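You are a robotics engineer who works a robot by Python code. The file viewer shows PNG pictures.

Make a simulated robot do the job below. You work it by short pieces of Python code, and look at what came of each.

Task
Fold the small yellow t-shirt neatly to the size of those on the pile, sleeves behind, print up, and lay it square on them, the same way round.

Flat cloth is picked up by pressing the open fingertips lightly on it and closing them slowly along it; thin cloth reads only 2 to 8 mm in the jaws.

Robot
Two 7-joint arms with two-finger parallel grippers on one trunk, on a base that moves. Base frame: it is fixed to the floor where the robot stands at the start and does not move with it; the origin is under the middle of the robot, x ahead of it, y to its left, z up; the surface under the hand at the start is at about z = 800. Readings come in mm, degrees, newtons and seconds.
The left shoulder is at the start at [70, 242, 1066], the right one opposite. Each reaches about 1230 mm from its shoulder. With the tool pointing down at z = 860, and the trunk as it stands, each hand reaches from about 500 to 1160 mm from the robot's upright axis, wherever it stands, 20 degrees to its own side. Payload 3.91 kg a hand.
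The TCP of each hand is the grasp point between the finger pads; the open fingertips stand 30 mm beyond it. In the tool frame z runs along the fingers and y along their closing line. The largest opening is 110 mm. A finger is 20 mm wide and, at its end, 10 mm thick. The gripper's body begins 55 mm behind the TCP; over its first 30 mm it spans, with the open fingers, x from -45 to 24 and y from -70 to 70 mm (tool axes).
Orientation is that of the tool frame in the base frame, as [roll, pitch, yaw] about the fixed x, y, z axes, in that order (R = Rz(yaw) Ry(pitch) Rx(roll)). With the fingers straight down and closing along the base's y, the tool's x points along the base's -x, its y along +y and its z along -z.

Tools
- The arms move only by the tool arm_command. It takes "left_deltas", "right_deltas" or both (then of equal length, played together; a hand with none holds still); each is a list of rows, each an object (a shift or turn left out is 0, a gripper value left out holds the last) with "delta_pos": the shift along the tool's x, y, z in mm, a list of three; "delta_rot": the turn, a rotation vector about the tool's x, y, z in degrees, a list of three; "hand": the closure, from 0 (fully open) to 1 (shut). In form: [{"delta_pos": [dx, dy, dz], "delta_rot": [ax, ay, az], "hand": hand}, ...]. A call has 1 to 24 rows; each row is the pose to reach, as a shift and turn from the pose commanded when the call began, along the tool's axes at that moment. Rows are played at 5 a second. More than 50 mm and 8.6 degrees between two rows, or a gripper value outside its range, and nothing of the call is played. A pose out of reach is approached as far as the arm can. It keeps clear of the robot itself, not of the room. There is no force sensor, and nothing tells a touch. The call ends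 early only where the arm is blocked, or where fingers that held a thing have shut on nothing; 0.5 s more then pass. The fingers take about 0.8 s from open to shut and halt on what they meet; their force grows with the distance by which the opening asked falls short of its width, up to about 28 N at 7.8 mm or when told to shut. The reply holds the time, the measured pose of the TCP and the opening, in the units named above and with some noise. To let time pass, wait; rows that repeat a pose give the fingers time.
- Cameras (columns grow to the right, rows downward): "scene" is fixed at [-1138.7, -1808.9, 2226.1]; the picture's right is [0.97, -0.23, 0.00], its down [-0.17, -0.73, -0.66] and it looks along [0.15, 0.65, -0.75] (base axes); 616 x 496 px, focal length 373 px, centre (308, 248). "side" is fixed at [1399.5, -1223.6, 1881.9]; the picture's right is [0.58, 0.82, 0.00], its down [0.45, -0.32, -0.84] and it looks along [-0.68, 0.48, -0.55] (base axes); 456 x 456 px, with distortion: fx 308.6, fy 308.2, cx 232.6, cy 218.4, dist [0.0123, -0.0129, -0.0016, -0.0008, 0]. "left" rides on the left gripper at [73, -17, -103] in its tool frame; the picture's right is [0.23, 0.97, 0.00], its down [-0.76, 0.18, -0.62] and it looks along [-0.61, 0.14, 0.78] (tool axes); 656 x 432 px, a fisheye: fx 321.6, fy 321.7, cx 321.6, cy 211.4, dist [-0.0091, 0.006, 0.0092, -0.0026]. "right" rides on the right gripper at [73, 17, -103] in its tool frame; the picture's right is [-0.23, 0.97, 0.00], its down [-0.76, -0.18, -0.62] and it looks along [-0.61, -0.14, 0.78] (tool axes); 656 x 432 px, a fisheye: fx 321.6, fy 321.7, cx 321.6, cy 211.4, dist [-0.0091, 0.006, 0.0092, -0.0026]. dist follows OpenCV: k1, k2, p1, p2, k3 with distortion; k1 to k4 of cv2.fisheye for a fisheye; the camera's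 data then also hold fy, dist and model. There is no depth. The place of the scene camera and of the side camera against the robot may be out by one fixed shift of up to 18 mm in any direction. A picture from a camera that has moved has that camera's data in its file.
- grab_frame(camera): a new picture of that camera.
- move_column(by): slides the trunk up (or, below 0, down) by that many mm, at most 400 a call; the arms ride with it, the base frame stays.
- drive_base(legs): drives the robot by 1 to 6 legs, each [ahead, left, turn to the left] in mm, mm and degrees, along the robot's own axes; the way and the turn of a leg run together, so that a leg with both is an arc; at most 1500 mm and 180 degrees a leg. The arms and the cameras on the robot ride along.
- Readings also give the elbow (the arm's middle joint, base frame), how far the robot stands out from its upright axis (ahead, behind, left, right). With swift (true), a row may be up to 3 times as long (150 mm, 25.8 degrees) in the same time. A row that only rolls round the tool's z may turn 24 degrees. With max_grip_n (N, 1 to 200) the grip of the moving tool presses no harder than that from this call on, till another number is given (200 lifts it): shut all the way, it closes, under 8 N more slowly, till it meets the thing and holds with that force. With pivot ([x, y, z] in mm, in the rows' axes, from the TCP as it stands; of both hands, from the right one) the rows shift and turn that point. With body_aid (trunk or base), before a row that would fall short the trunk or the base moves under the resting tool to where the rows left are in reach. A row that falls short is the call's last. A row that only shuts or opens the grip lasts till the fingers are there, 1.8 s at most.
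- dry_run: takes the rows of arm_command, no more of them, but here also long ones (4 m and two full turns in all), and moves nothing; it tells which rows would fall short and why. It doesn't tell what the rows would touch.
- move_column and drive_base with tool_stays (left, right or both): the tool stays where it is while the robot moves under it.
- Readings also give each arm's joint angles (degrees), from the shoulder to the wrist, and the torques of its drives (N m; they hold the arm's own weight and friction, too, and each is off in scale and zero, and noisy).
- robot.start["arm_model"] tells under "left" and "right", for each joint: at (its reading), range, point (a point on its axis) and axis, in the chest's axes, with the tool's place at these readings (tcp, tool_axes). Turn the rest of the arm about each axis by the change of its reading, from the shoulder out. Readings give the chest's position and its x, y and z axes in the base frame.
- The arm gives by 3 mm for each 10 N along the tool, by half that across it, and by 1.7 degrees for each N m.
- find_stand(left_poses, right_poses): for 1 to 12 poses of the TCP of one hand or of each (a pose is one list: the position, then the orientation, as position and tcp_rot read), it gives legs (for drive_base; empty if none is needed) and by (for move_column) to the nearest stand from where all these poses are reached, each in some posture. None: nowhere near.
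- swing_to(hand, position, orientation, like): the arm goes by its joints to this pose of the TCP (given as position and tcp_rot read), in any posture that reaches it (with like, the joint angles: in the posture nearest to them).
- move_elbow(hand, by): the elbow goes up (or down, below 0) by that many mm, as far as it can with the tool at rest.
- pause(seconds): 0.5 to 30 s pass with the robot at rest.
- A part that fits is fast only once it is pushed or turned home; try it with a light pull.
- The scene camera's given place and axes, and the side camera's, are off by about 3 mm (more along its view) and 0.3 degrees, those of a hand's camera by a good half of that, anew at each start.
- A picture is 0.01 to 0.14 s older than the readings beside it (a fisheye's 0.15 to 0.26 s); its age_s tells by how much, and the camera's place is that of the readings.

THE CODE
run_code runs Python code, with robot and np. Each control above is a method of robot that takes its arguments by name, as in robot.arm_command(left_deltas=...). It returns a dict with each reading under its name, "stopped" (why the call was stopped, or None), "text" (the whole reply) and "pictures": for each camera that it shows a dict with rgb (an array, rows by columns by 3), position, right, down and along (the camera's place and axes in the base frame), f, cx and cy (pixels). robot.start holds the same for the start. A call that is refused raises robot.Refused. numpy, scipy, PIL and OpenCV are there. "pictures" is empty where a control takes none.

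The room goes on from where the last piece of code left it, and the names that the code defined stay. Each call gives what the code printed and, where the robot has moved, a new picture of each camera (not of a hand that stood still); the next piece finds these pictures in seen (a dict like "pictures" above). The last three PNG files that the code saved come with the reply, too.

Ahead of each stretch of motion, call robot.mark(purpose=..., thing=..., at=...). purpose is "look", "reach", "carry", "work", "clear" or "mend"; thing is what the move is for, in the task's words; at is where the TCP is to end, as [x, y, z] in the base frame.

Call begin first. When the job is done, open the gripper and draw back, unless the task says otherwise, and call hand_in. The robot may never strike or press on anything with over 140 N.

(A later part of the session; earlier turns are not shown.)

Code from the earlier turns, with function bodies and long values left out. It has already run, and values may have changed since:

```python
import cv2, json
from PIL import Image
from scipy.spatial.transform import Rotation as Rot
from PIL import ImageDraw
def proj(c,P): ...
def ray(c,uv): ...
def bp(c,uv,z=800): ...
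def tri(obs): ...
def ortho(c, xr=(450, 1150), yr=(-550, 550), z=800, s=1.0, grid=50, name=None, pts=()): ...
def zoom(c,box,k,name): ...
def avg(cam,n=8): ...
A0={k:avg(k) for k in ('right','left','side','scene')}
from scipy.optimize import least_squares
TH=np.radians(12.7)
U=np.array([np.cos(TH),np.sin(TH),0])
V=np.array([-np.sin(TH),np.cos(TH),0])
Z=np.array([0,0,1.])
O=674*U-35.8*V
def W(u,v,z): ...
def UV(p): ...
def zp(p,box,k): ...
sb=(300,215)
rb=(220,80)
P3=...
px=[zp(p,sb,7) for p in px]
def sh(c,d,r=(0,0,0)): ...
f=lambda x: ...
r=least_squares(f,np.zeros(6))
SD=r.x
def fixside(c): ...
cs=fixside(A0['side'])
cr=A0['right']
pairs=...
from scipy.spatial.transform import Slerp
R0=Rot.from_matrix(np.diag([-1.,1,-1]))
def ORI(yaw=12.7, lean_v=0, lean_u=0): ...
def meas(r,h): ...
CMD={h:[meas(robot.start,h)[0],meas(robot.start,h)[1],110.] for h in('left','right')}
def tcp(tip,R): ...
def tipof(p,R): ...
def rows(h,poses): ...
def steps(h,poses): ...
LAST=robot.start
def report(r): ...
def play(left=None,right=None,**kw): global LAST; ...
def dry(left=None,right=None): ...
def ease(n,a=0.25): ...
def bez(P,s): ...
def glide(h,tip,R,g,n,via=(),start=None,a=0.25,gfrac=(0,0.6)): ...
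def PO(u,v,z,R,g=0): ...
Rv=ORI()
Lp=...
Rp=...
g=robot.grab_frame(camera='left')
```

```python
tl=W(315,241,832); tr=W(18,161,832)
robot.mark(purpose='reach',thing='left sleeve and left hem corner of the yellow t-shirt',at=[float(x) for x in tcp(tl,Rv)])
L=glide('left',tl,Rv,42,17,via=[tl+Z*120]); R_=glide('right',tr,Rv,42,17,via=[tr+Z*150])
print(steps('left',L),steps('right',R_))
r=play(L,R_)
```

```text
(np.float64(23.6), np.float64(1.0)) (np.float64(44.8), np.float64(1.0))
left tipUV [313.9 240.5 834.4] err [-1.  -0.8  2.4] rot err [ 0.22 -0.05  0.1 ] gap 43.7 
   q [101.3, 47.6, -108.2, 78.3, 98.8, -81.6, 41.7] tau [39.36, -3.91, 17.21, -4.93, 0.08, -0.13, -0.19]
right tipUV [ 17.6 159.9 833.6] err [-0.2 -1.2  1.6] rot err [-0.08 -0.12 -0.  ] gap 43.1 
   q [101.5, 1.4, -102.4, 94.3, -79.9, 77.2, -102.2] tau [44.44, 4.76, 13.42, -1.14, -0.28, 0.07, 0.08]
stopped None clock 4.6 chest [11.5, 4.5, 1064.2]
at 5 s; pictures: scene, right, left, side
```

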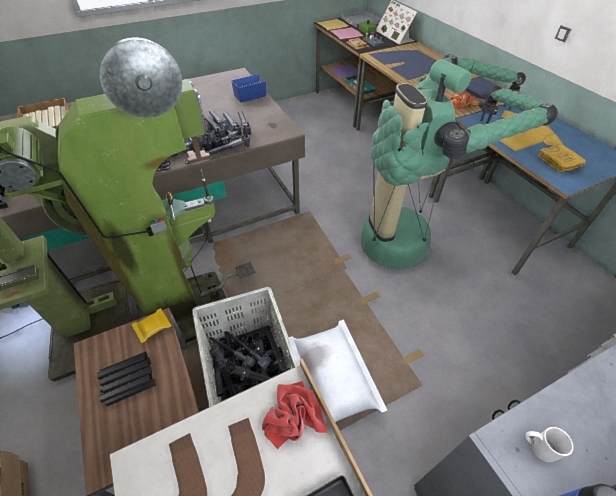

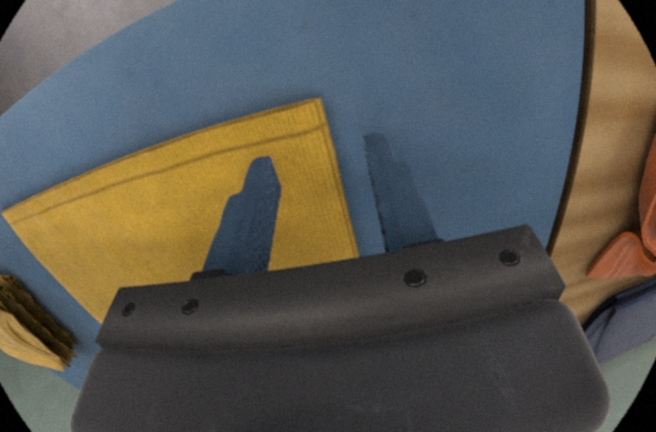

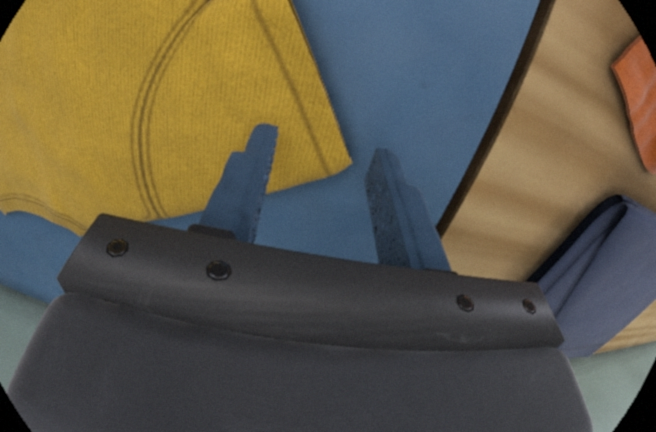

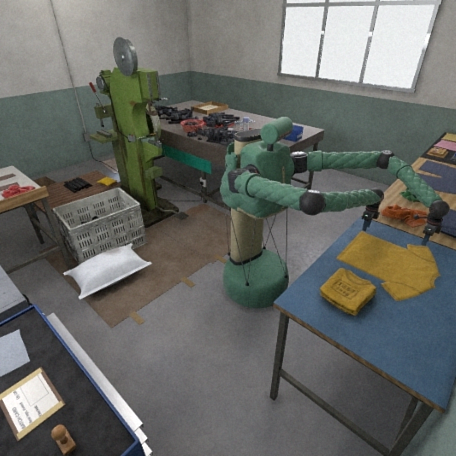

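```python
def ouv(c,ur=(-50,500),vr=(-300,300),z=804,s=2,grid=20,name=None,pts=(),lines=()):
    us=np.arange(ur[1],ur[0],-1/s); vs=np.arange(vr[1],vr[0],-1/s)
    A,B=np.meshgrid(us,vs,indexing='ij'); P=O+A[...,None]*U+B[...,None]*V+z*Z
    uv=proj(c,P).astype(np.float32)
    I=Image.fromarray(cv2.remap(np.ascontiguousarray(c['rgb']),uv[...,0],uv[...,1],cv2.INTER_CUBIC))
    D=ImageDraw.Draw(I,'RGBA')
    if grid:
        for x in range(int(np.ceil(ur[0]/grid))*grid,int(ur[1])+1,grid):
            r=(ur[1]-x)*s; D.line([(0,r),(I.width,r)],fill=(255,255,255,45)); D.text((2,r-11),str(x),fill=(255,255,255,255))
        for y in range(int(np.ceil(vr[0]/grid))*grid,int(vr[1])+1,grid):
            q=(vr[1]-y)*s; D.line([(q,0),(q,I.height)],fill=(255,255,255,45)); D.text((q+2,2),str(y),fill=(255,255,255,255))
    for p in pts:
        q=(vr[1]-p[1])*s; r=(ur[1]-p[0])*s; D.ellipse([q-2,r-2,q+2,r+2],fill=(255,0,0,255))
    for l in lines: D.line([((vr[1]-p[1])*s,(ur[1]-p[0])*s) for p in l],fill=(255,0,0,200))
    if name: I.save(name)
    return I
def hcat(ims,name):
    I=Image.new('RGB',(sum(i.width for i in ims)+5*(len(ims)-1),max(i.height for i in ims))); x=0
    for i in ims: I.paste(i,(x,0)); x+=i.width+5
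    I.save(name)
A1={k:avg(k,6) for k in('left','right')}
hcat([ouv(A1['left'],(220,460),(100,280),s=3),ouv(A0['left'],(220,460),(100,280),s=3)],'a.png')
ouv(A1['right'],(-100,120),(-200,220),s=3,name='b.png')
hcat([zoom(A1['left'],(230,90,430,230),4,'t.png'),zoom(A1['right'],(230,80,430,220),4,'t.png')],'c.png')
```

```text
at 5 s; pictures: b.png, t.png, c.png
```

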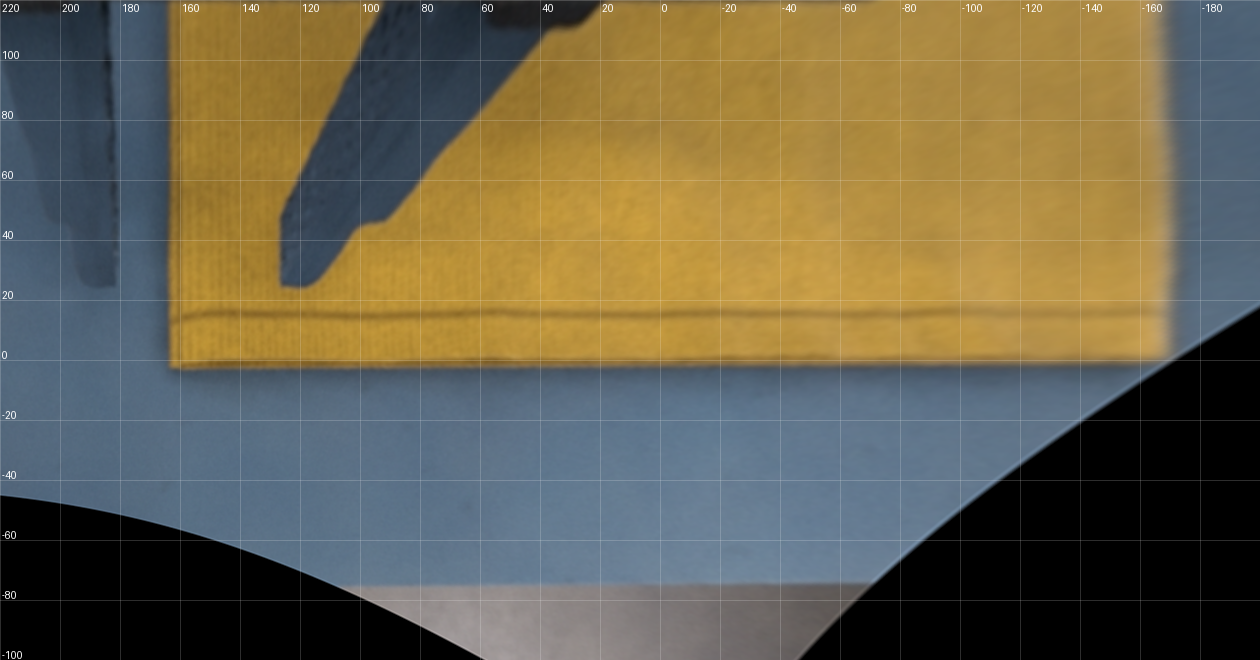

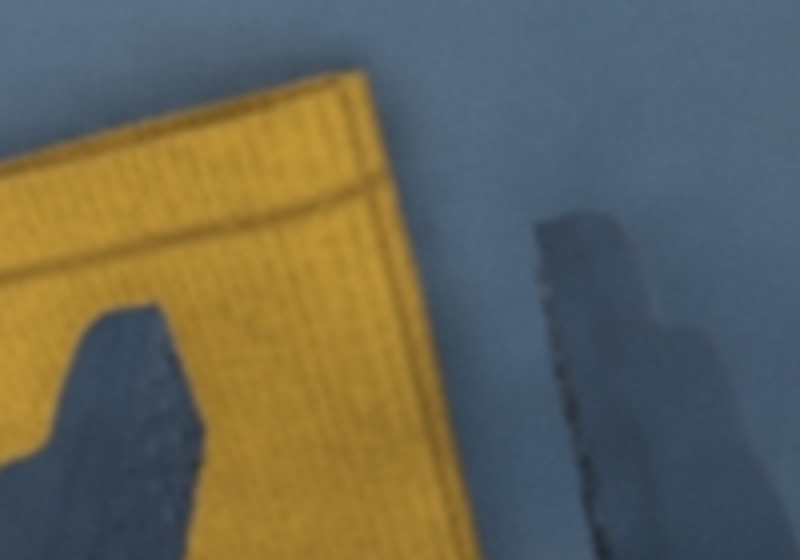

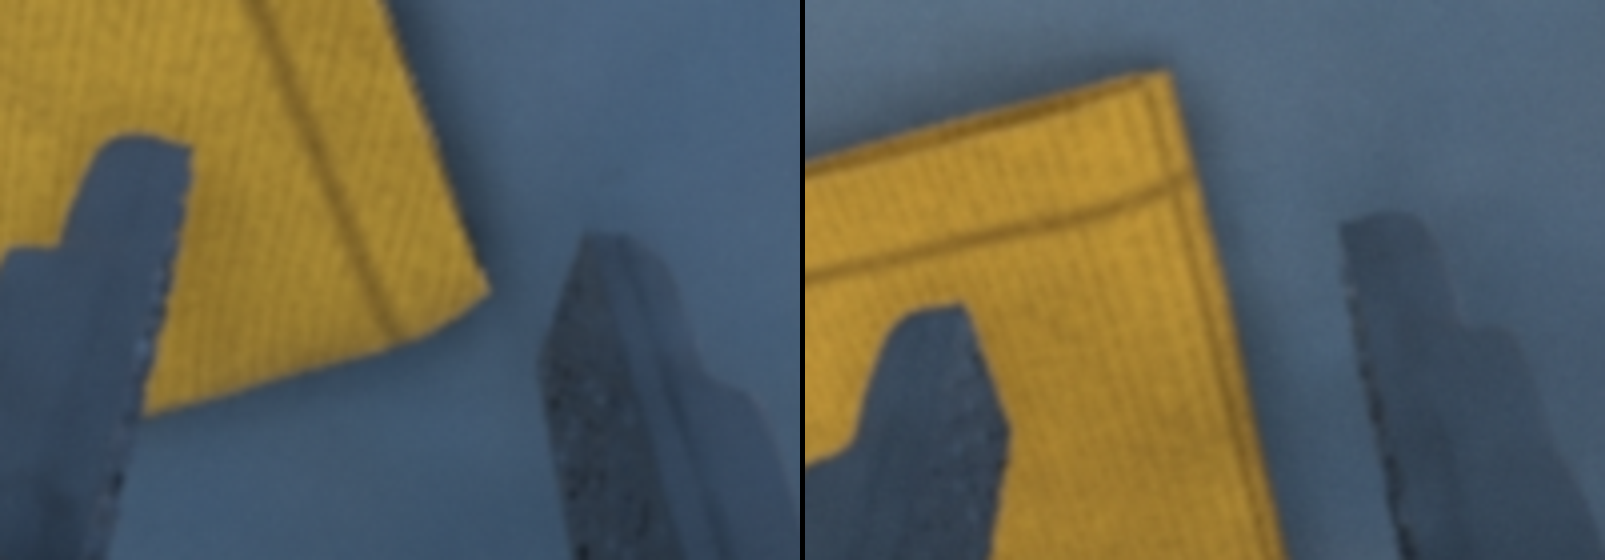

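View /workdir/runs/start0/a.png

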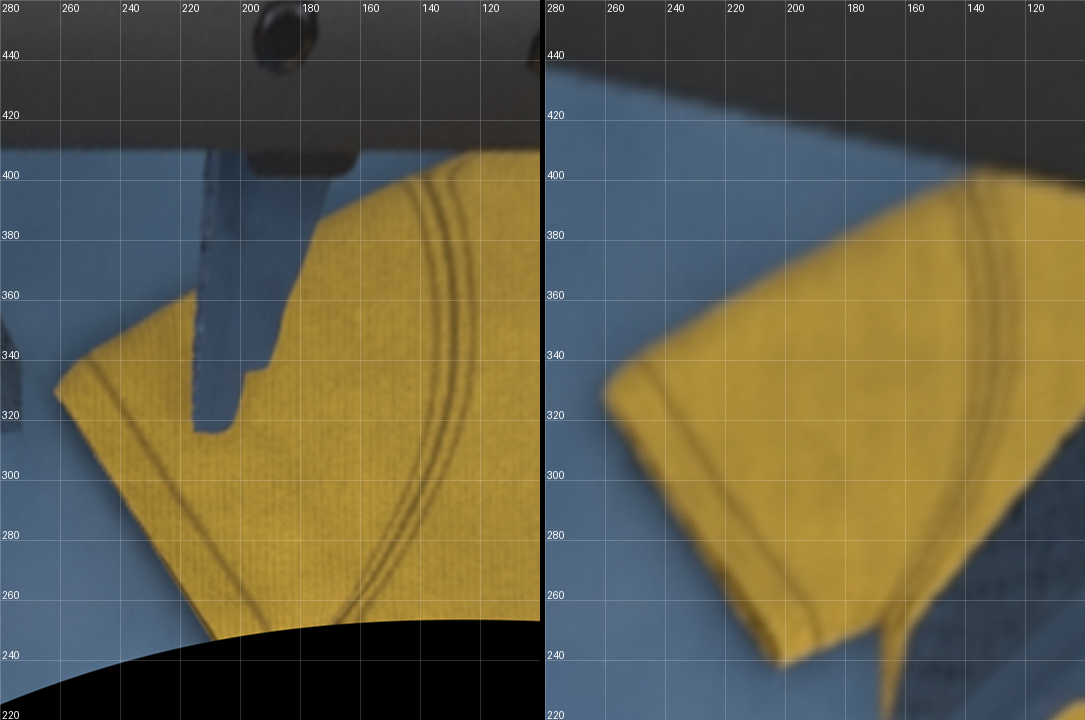

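```python
tl=W(319,243.5,800); tr=W(14.5,154,800.5)
robot.mark(purpose='reach',thing='left sleeve and left hem corner of the yellow t-shirt',at=[float(x) for x in tcp(tl,Rv)])
L=glide('left',tl,Rv,42,6,via=[tl+Z*15],a=0.45); R_=glide('right',tr,Rv,42,6,via=[tr+Z*15],a=0.45)
r=play(L,R_)
```

```text
left tipUV [317.9 242.8 802.5] err [-0.9 -1.   2.5] rot err [0.2  0.04 0.1 ] gap 43.7 
   q [99.2, 47.3, -108.5, 77.3, 98.1, -79.6, 41.2] tau [39.08, -3.61, 16.56, -2.46, 0.04, -0.01, -0.08]
right tipUV [ 13.9 153.3 803. ] err [-0.5 -0.7  2.5] rot err [-0.17 -0.14  0.1 ] gap 43.1 
   q [100.4, 1.7, -104.5, 95.1, -81.4, 75.1, -101.7] tau [43.76, 4.1, 12.9, -0.56, -0.23, 0.06, 0.04]
stopped None clock 6.2 chest [11.5, 4.5, 1064.7]
at 6 s; pictures: scene, right, left, side
```

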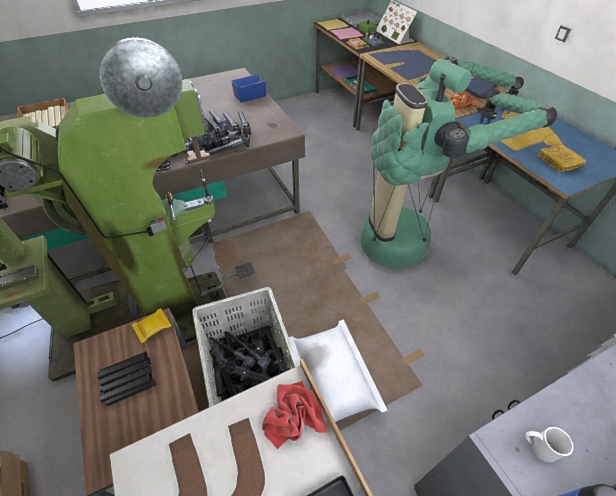

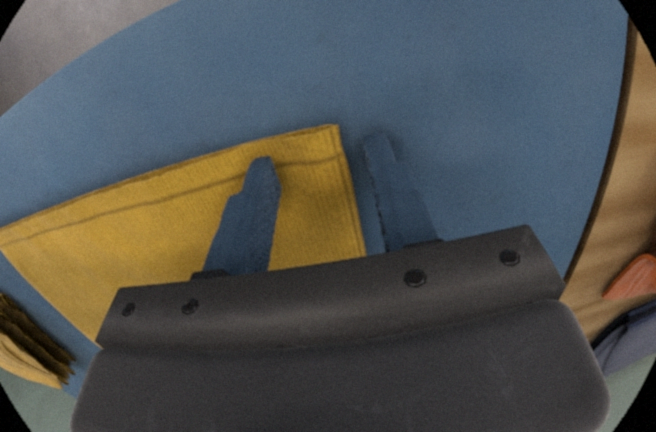

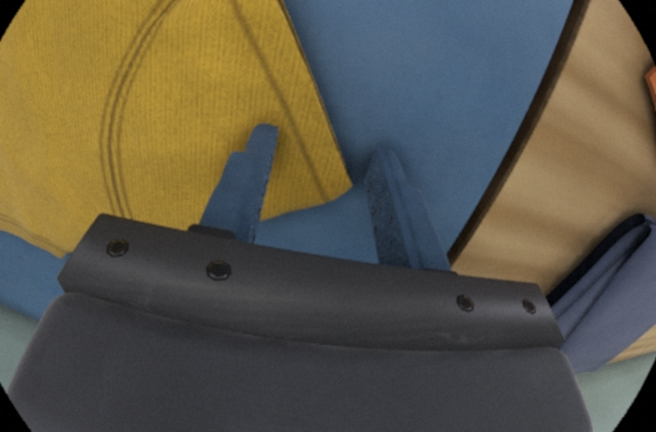

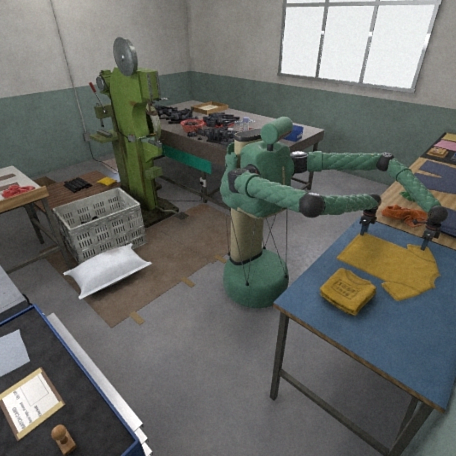

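```python
A2={k:avg(k,6) for k in('left','right')}
def prof(c,u0,u1,v0,v1,z):
    us=np.arange(u0,u1,1.); vs=np.arange(v0,v1,.2)
    A,B=np.meshgrid(us,vs,indexing='ij'); P=O+A[...,None]*U+B[...,None]*V+z*Z
    uv=proj(c,P).astype(np.float32); im=cv2.remap(c['rgb'].astype(np.float32),uv[...,0],uv[...,1],cv2.INTER_LINEAR)
    return vs,im.mean(0)
for h,(u0,u1) in (('right',(0,40)),('left',(300,340))):
    for z in (796,800,804):
        o=[]
        for A in ([A0] if h=='left' else [])+[A1,A2]:
            vs,p=prof(A[h],u0,u1,310,380,z); b=p[:,2]; hi=b[:40].mean(); lo=b.min(); i=np.argmax(b<(hi+lo)/2); o.append(round(vs[i],1))
        print(h,z,o)
print(UV(A2['right']['position']),UV(A2['left']['position']),UV(A0['left']['position']))
I=zoom(A2['left'],(230,90,430,230),4,'a.png');J=zoom(A2['right'],(230,90,430,230),4,'a.png');hcat([I,J],'a.png')
```

```text
right 796 [np.float64(335.8), np.float64(336.4)]
right 800 [np.float64(332.2), np.float64(331.8)]
right 804 [np.float64(328.4), np.float64(327.2)]
left 796 [np.float64(336.8), np.float64(341.2), np.float64(340.8)]
left 800 [np.float64(336.6), np.float64(338.4), np.float64(337.4)]
left 804 [np.float64(336.4), np.float64(335.8), np.float64(334.2)]
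[-58.38076195 170.24777328 936.4       ] [245.10617727 224.65850498 937.3       ] [  60.35402471  314.57542287 1173.9       ]
at 6 s; pictures: a.png
```

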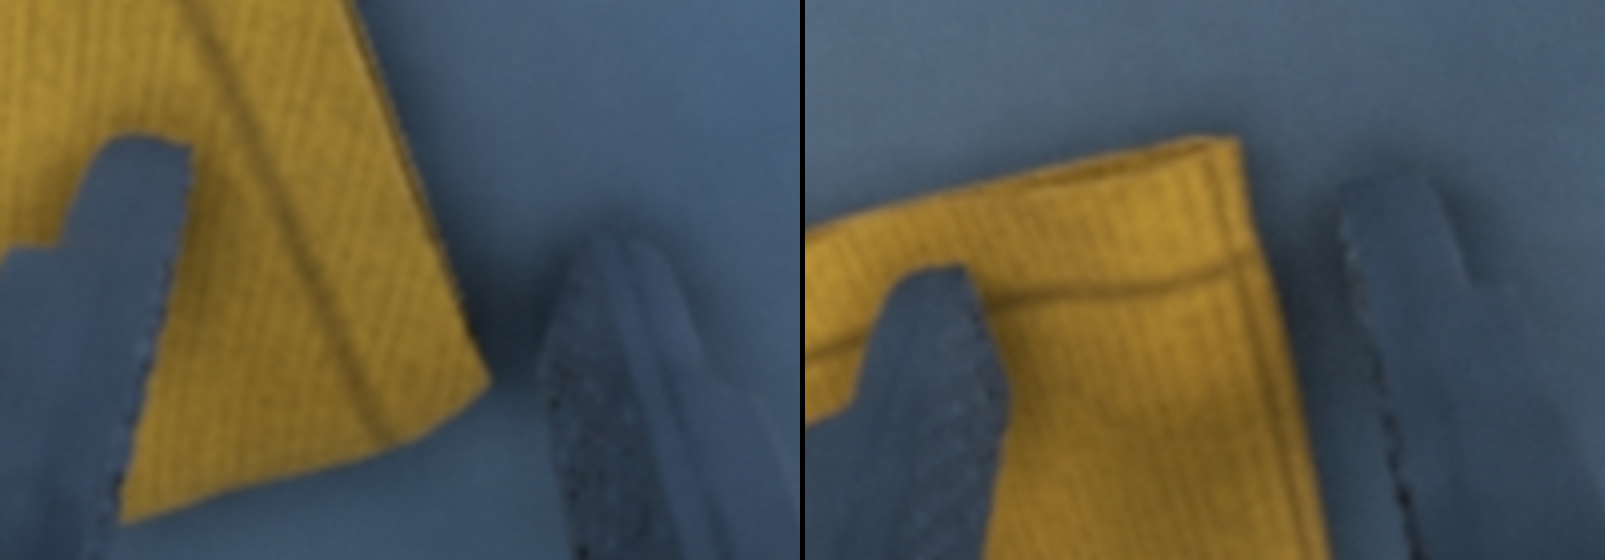

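```python
def shift(h,d,g=None): p,R,g0=CMD[h]; return (p+d,R,g0 if g is None else g)
r=play([shift('left',-3*Z)],[shift('right',-3.3*Z)])
```

```text
left tipUV [317.8 242.7 801.6] err [-1.  -1.1  4.6] rot err [ 0.12 -0.08  0.1 ] gap 43.7 
   q [99.0, 47.3, -108.5, 77.3, 98.0, -79.5, 41.2] tau [36.94, -3.46, 14.8, -2.74, 0.2, -0.16, -0.22]
right tipUV [ 13.8 153.3 802.2] err [-0.7 -0.7  5. ] rot err [-0.27 -0.16 -0.  ] gap 43.1 
   q [100.3, 1.6, -104.6, 95.0, -81.5, 75.1, -101.7] tau [40.61, 3.81, 11.61, 0.28, -0.14, -0.09, 0.01]
stopped None clock 6.5 chest [11.1, 4.3, 1065.0]
at 7 s; pictures: scene, side
```

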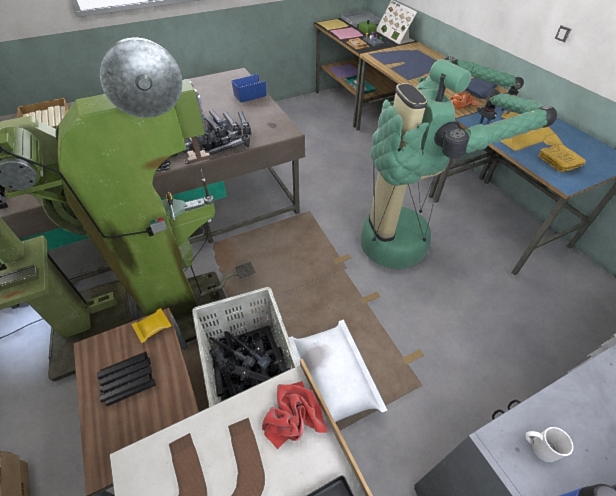

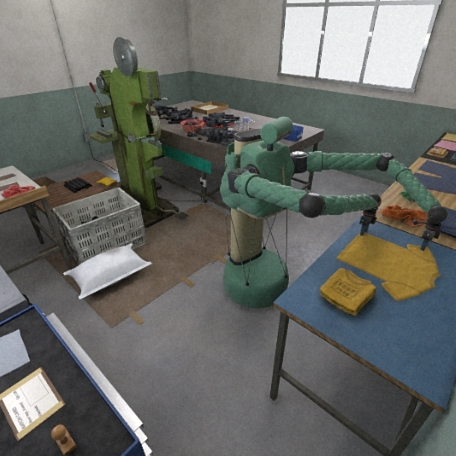

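```python
def pinch(h,d,gs,gend=5):
    p,R,g0=CMD[h]
    return [(p+d*(g0-max(g,gend))/2,R,g) for g in gs]
gs=[38,34,30,26,22,18,14,8,0,0,0]
r=play(pinch('left',-V,gs),pinch('right',-V,gs))
def look(n=4,boxl=(200,60,460,260),boxr=(200,60,460,260),k=3,name='a.png'):
    A={q:avg(q,n) for q in('left','right')}
    ims=[Image.fromarray(A[q]['rgb']).crop(b).resize(((b[2]-b[0])*k,(b[3]-b[1])*k),Image.BICUBIC) for q,b in(('left',boxl),('right',boxr))]
    hcat(ims,name); return A
A3=look()
```

```text
left tipUV [318.  224.2 801.4] err [-0.8 -1.   4.4] rot err [-0.08 -0.12  0.2 ] gap 3.4 
   q [99.2, 45.8, -109.1, 77.0, 98.7, -79.0, 42.2] tau [37.01, -3.95, 14.87, -2.52, 0.12, 0.13, -0.01]
right tipUV [ 14.  136.1 802.1] err [-0.6  0.5  4.9] rot err [-0.08 -0.12 -0.  ] gap 3.1 
   q [100.3, 3.4, -104.7, 96.3, -81.8, 74.9, -102.1] tau [40.59, 5.7, 8.96, 0.51, -0.27, 0.33, 0.04]
stopped None clock 8.9 chest [10.5, 4.2, 1065.0]
at 9 s; pictures: scene, right, left, side, a.png
```

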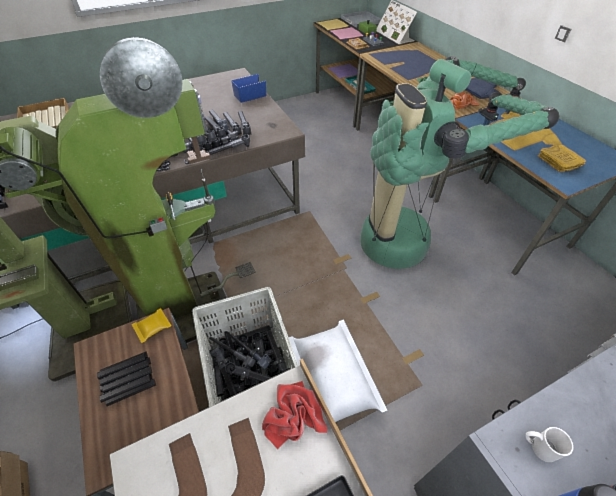

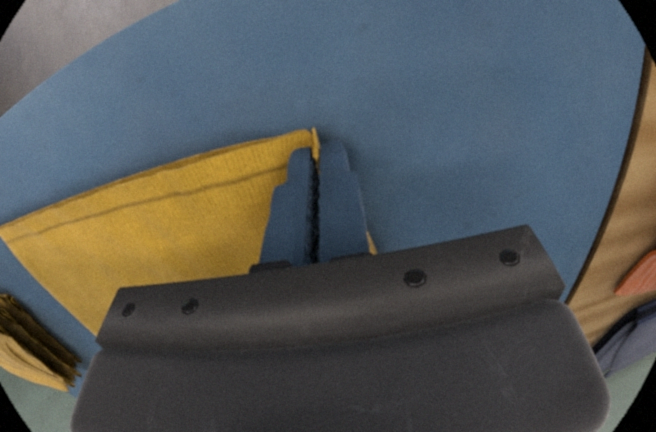

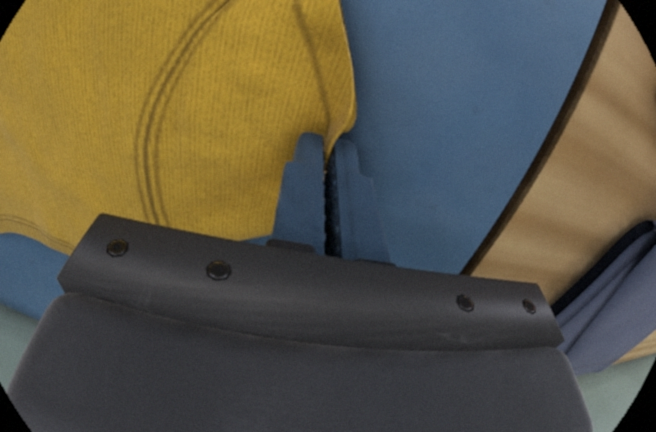

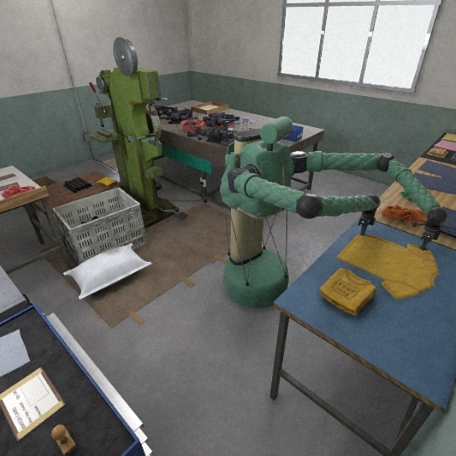

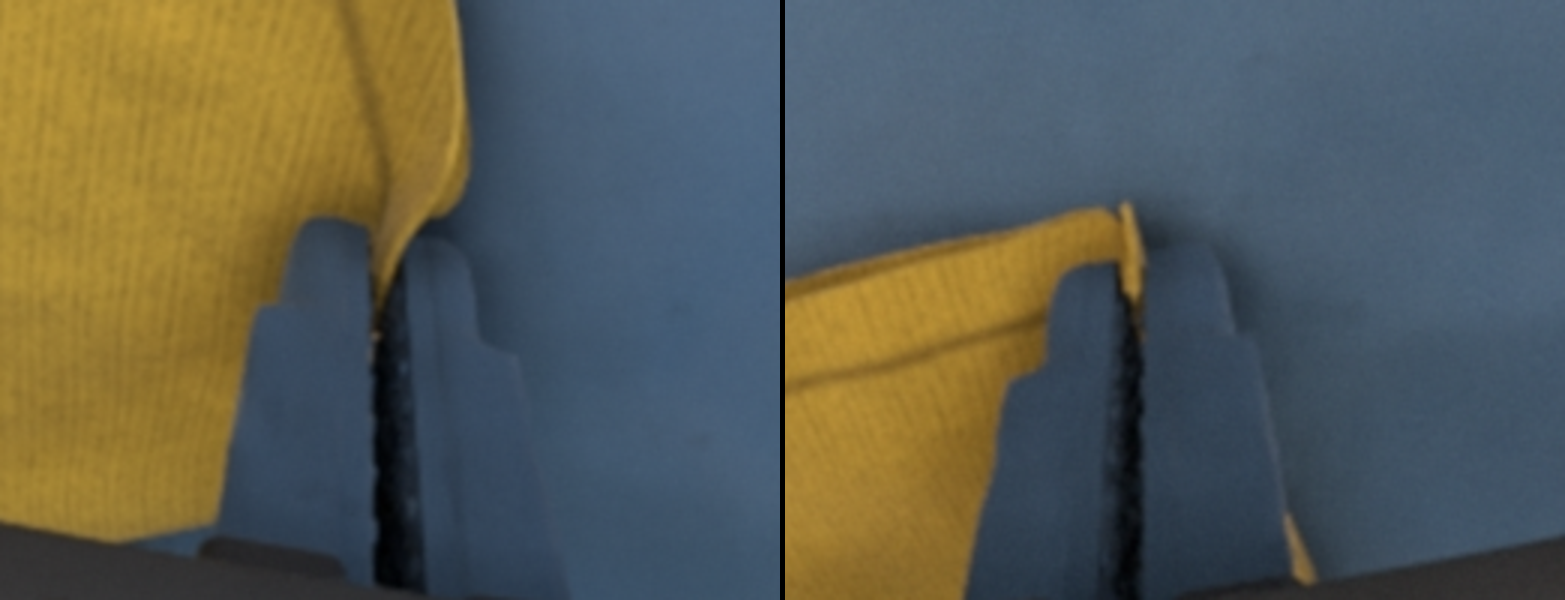

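```python
CMD['left'][0]=CMD['left'][0]+np.array([-.9,-.9,2.4]); CMD['right'][0]=CMD['right'][0]+np.array([-.4,-.8,2.2])
def arc(u,v0,v1,z1,lean1,als,Hf=0.8,z0=802):
    ax=(v0+v1)/2; L=(v0-v1)/2; out=[]
    for a in als:
        t=a/180; ar=np.radians(a)
        out.append(PO(u,ax+L*np.cos(ar),z0+(z1-z0)*t+Hf*abs(L)*np.sin(ar),ORI(lean_v=lean1*min(1,t/0.9)**1.3),0))
    return out
als=168*ease(20,0.2)
L=arc(318,224,-42,815,-40,als); R_=arc(14,135,39,814,-40,als)
print(steps('left',L),steps('right',R_))
robot.mark(purpose='work',thing='fold the left side and sleeve of the yellow t-shirt onto its back',at=[float(x) for x in L[-1][0]])
r=play(L,R_)
def sidev(name='s.png',z=806,ur=(-60,500),vr=(-300,300),n=8):
    c=fixside(avg('side',n)); ouv(c,ur,vr,z=z,s=2,grid=50,name=name); return c
cs=sidev(); zoom(cs,(300,190,456,335),7,'b.png')
```

```text
(np.float64(25.7), np.float64(3.2)) (np.float64(10.2), np.float64(3.2))
left tipUV [318.6 -39.4 836.1] err [ 0.6 -0.1 -0.1] rot err [-0.2  -0.04 -0.1 ] gap 3.1 
   q [99.8, 8.0, -119.8, 53.1, 90.9, -105.2, 51.9] tau [49.1, -0.95, 10.98, -7.95, -0.42, -0.53, -0.24]
right tipUV [ 13.6  40.4 820.6] err [-0.5  0.1 -0.7] rot err [ 0.29  0.07 -0.1 ] gap 3.1 
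   q [85.3, 28.3, -91.9, 107.6, -76.8, 50.8, -120.3] tau [44.38, 2.93, 13.86, 3.85, 0.0, -0.37, 0.05]
stopped None clock 13.9 chest [12.8, -0.6, 1065.2]
at 14 s; pictures: scene, right, left, side, s.png, b.png
```

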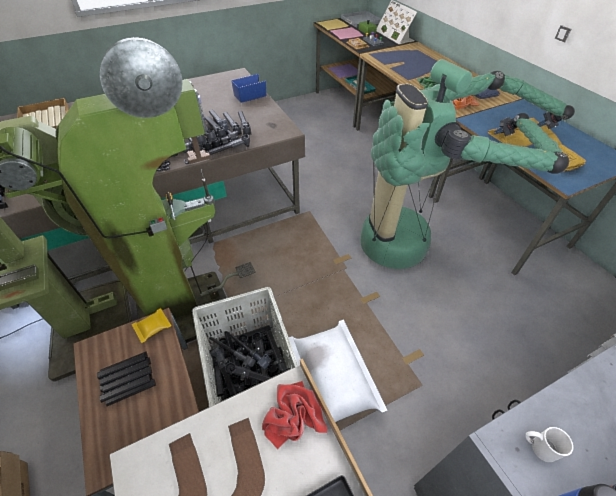

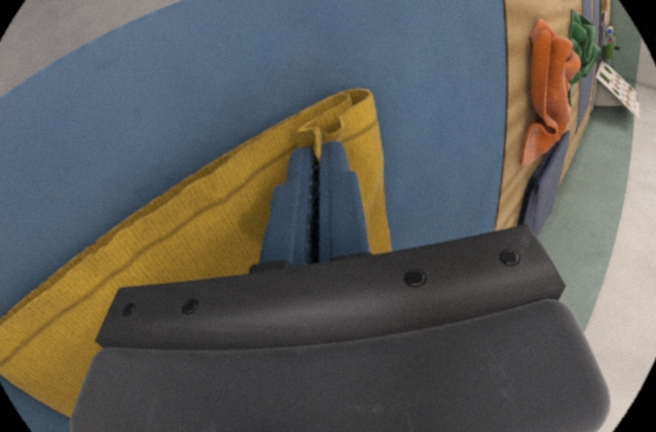

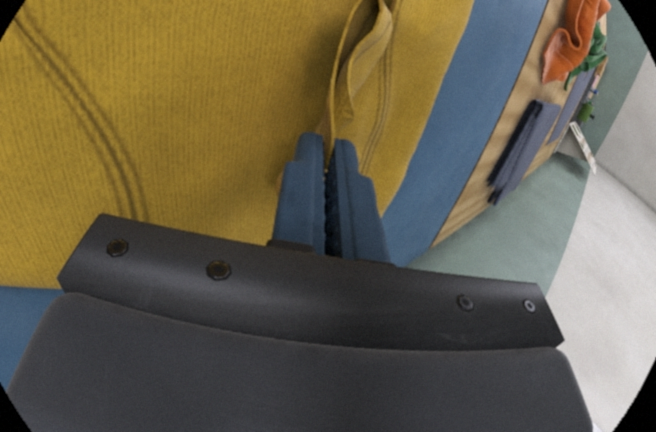

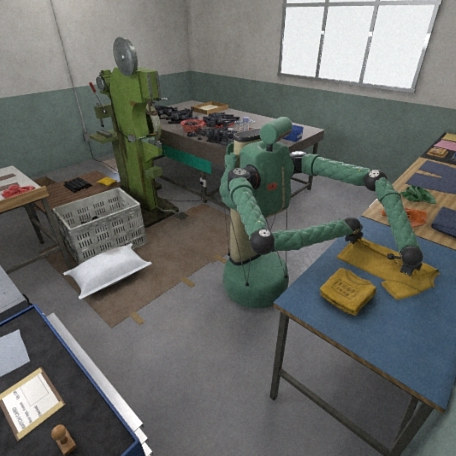

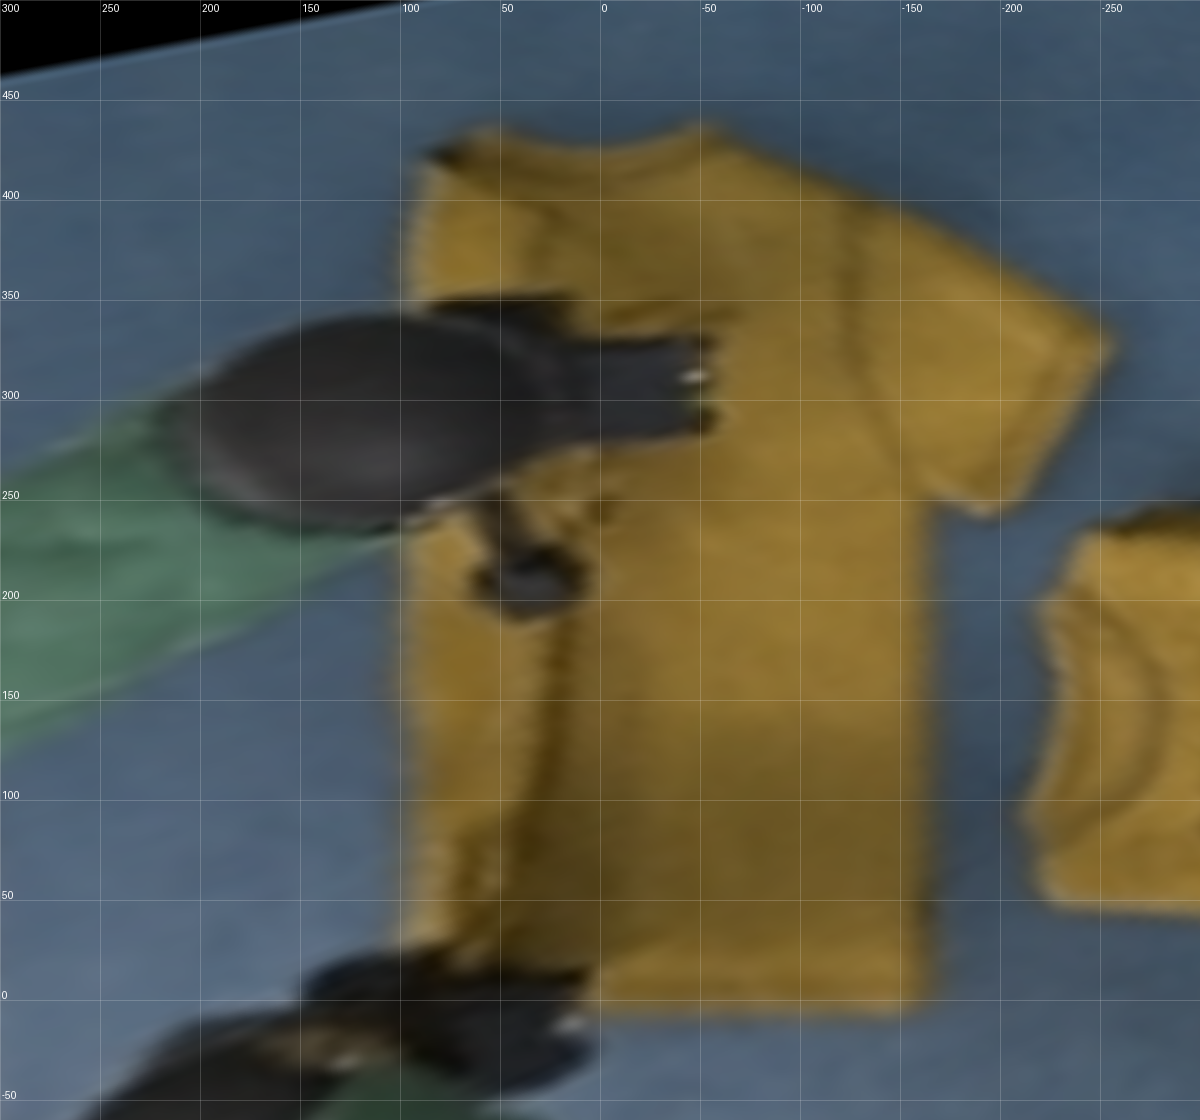

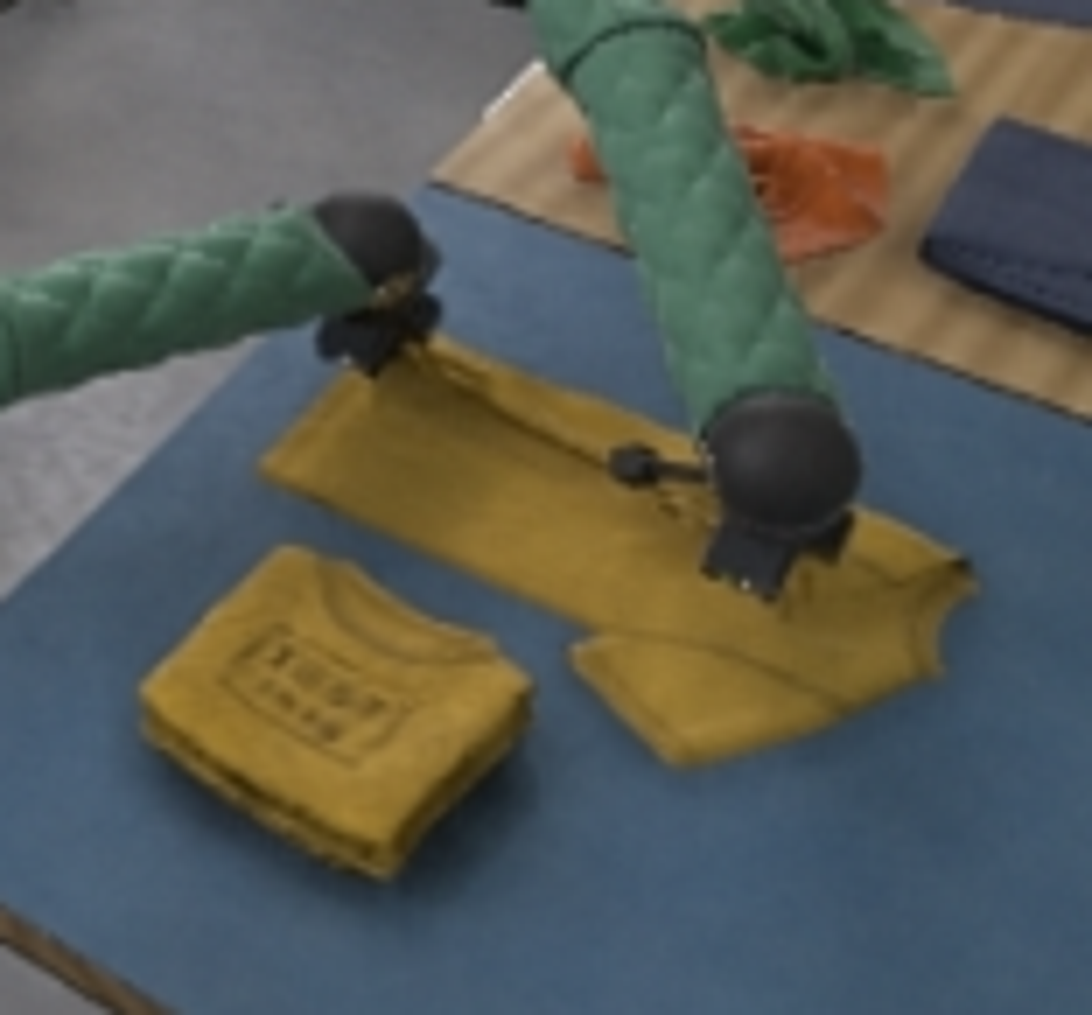

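```python
A4=look(boxl=(220,0,500,260),boxr=(220,50,480,270))
hcat([ouv(A4['right'],(-40,200),(-40,140),z=808,s=3),ouv(A4['left'],(200,440),(-80,140),z=808,s=3)],'b.png')
print(UV(A4['right']['position']),UV(A4['left']['position']))
```

```text
[-58.55536209 -33.39608132 933.4       ] [ 245.73558288 -138.25880495  929.3       ]
at 14 s; pictures: a.png, b.png
```

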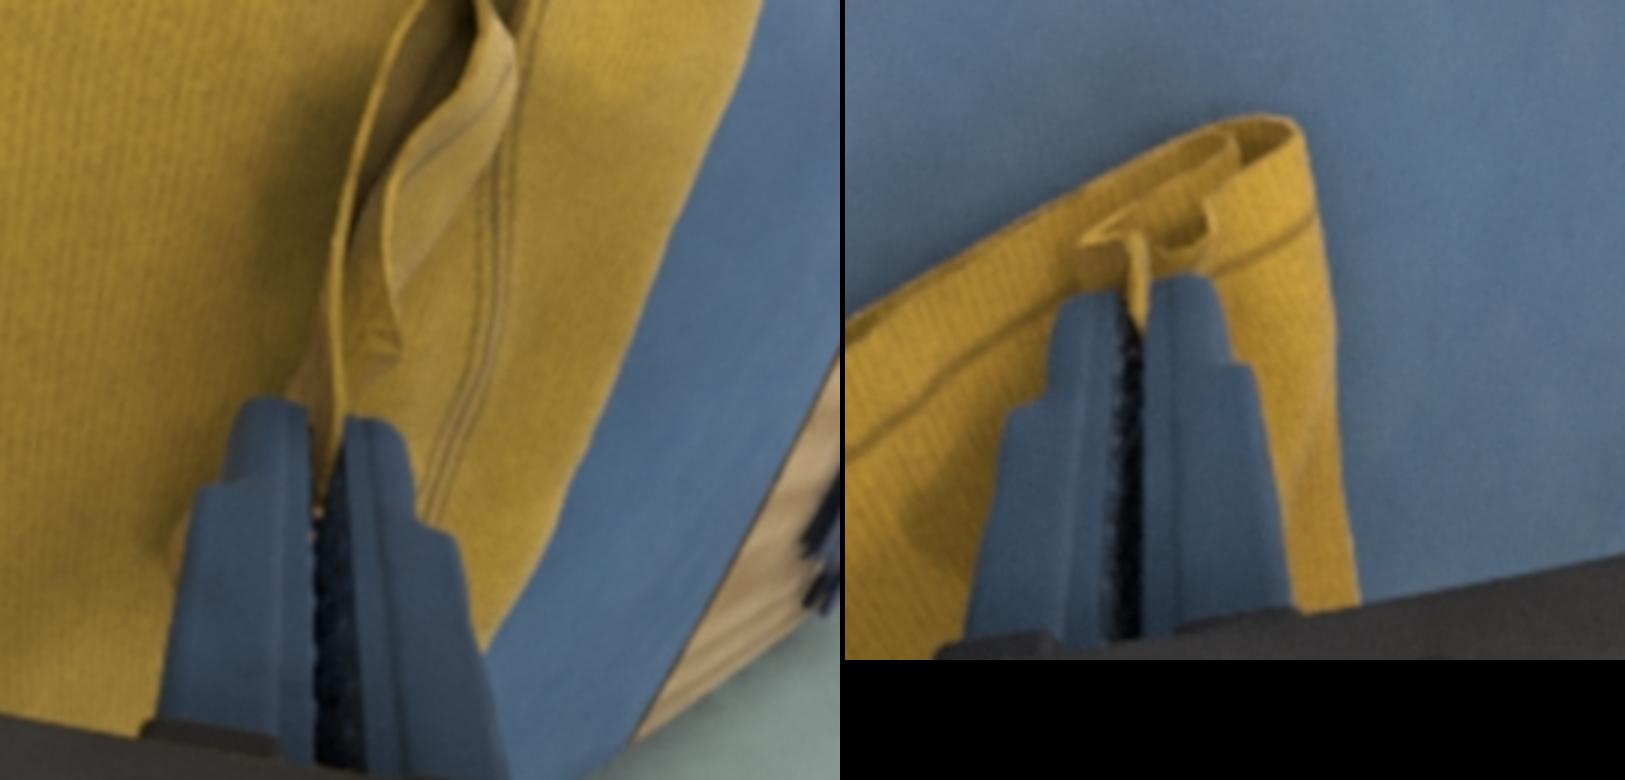

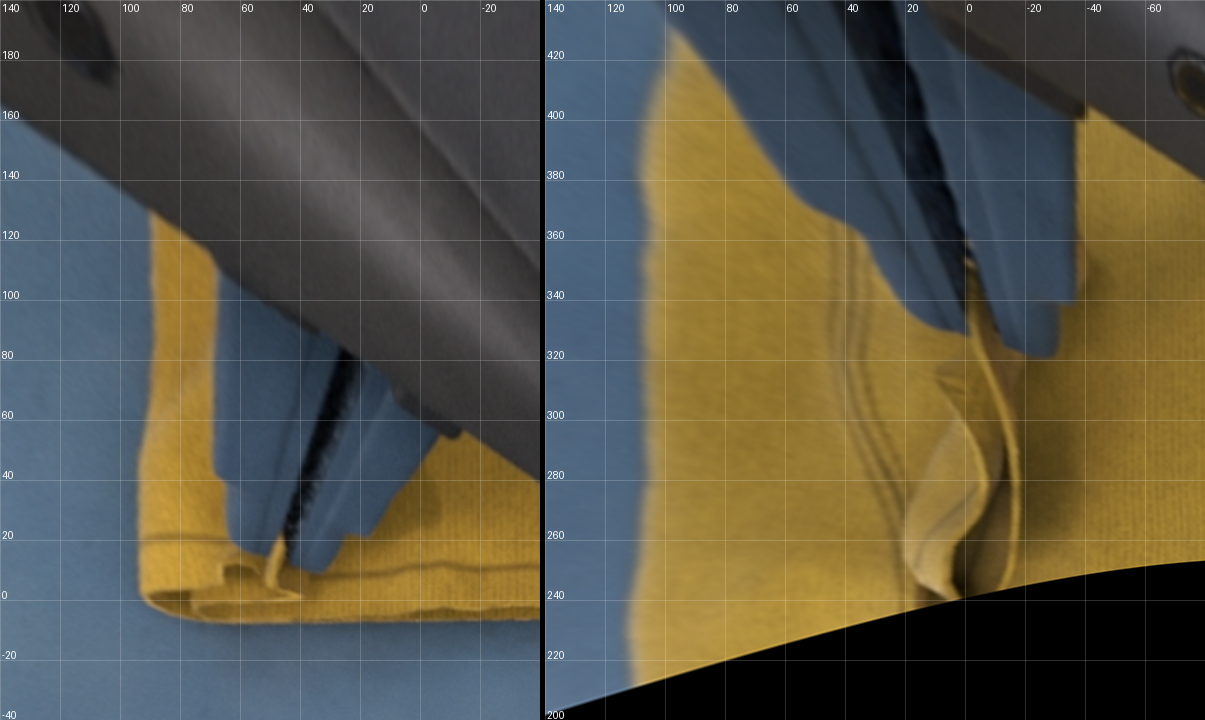

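```python
Rt=ORI(lean_v=-40)
def release(h,tip,R,side,g1=24,back=None,n0=3):
    # side: +1 if the upper finger is on tool +y, else -1
    out=glide(h,tip,R,0,n0,a=0.4); y=R.as_matrix()[:,1]*side
    for g in (12,g1): out.append((tcp(tip+y*(g-3)/2,R),R,g))
    out.append(out[-1])
    return out
L=release('left',W(318,-44,815),Rt,1); R_=release('right',W(14,37,814),Rt,1)
def out_(h,seq,d1,d2,R,g,n):
    t=tipof(seq[-1][0],seq[-1][1]); return seq+glide(h,t+d2,R,g,n,via=[t+d1],start=seq[-1],gfrac=(0.4,1))
L=out_('left',L,-45*V+12*Z,-80*V+55*Z,ORI(lean_v=-28),36,6); R_=out_('right',R_,-45*V+12*Z,-80*V+55*Z,ORI(lean_v=-28),36,6)
print(steps('left',L),steps('right',R_))
robot.mark(purpose='clear',thing='left flap of the yellow t-shirt',at=[float(x) for x in L[-1][0]])
r=play(L,R_)
cs=sidev(); A5={k:avg(k,4) for k in('left','right')}
hcat([ouv(A5['right'],(-40,200),(-60,140),z=808,s=3),ouv(A5['left'],(200,460),(-100,140),z=808,s=3)],'b.png')
print(UV(A5['right']['position']),UV(A5['left']['position']))
```

```text
(np.float64(21.5), np.float64(2.7)) (np.float64(21.5), np.float64(2.7))
left tipUV [ 318.2 -116.7  876.1] err [ 0.3 -0.7 -0.6] rot err [ 0.1   0.02 -0.1 ] gap 36.1 
   q [100.6, 4.9, -114.0, 48.1, 95.8, -102.2, 51.4] tau [48.46, 0.49, 11.77, -7.85, -0.29, -0.57, -0.13]
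right tipUV [ 14.4 -34.5 875.2] err [ 0.3  0.5 -0.5] rot err [ 0.08  0.12 -0.1 ] gap 36.1 
   q [93.7, 31.7, -93.0, 108.8, -74.8, 62.8, -119.0] tau [43.59, 0.98, 13.92, 2.11, -0.14, -0.23, 0.05]
stopped None clock 16.7 chest [12.8, -1.3, 1065.0]
[ -57.62827188  -82.50127966 1001.2       ] [ 245.43563998 -195.08309583  987.4       ]
at 17 s; pictures: scene, right, left, side, s.png, b.png
```

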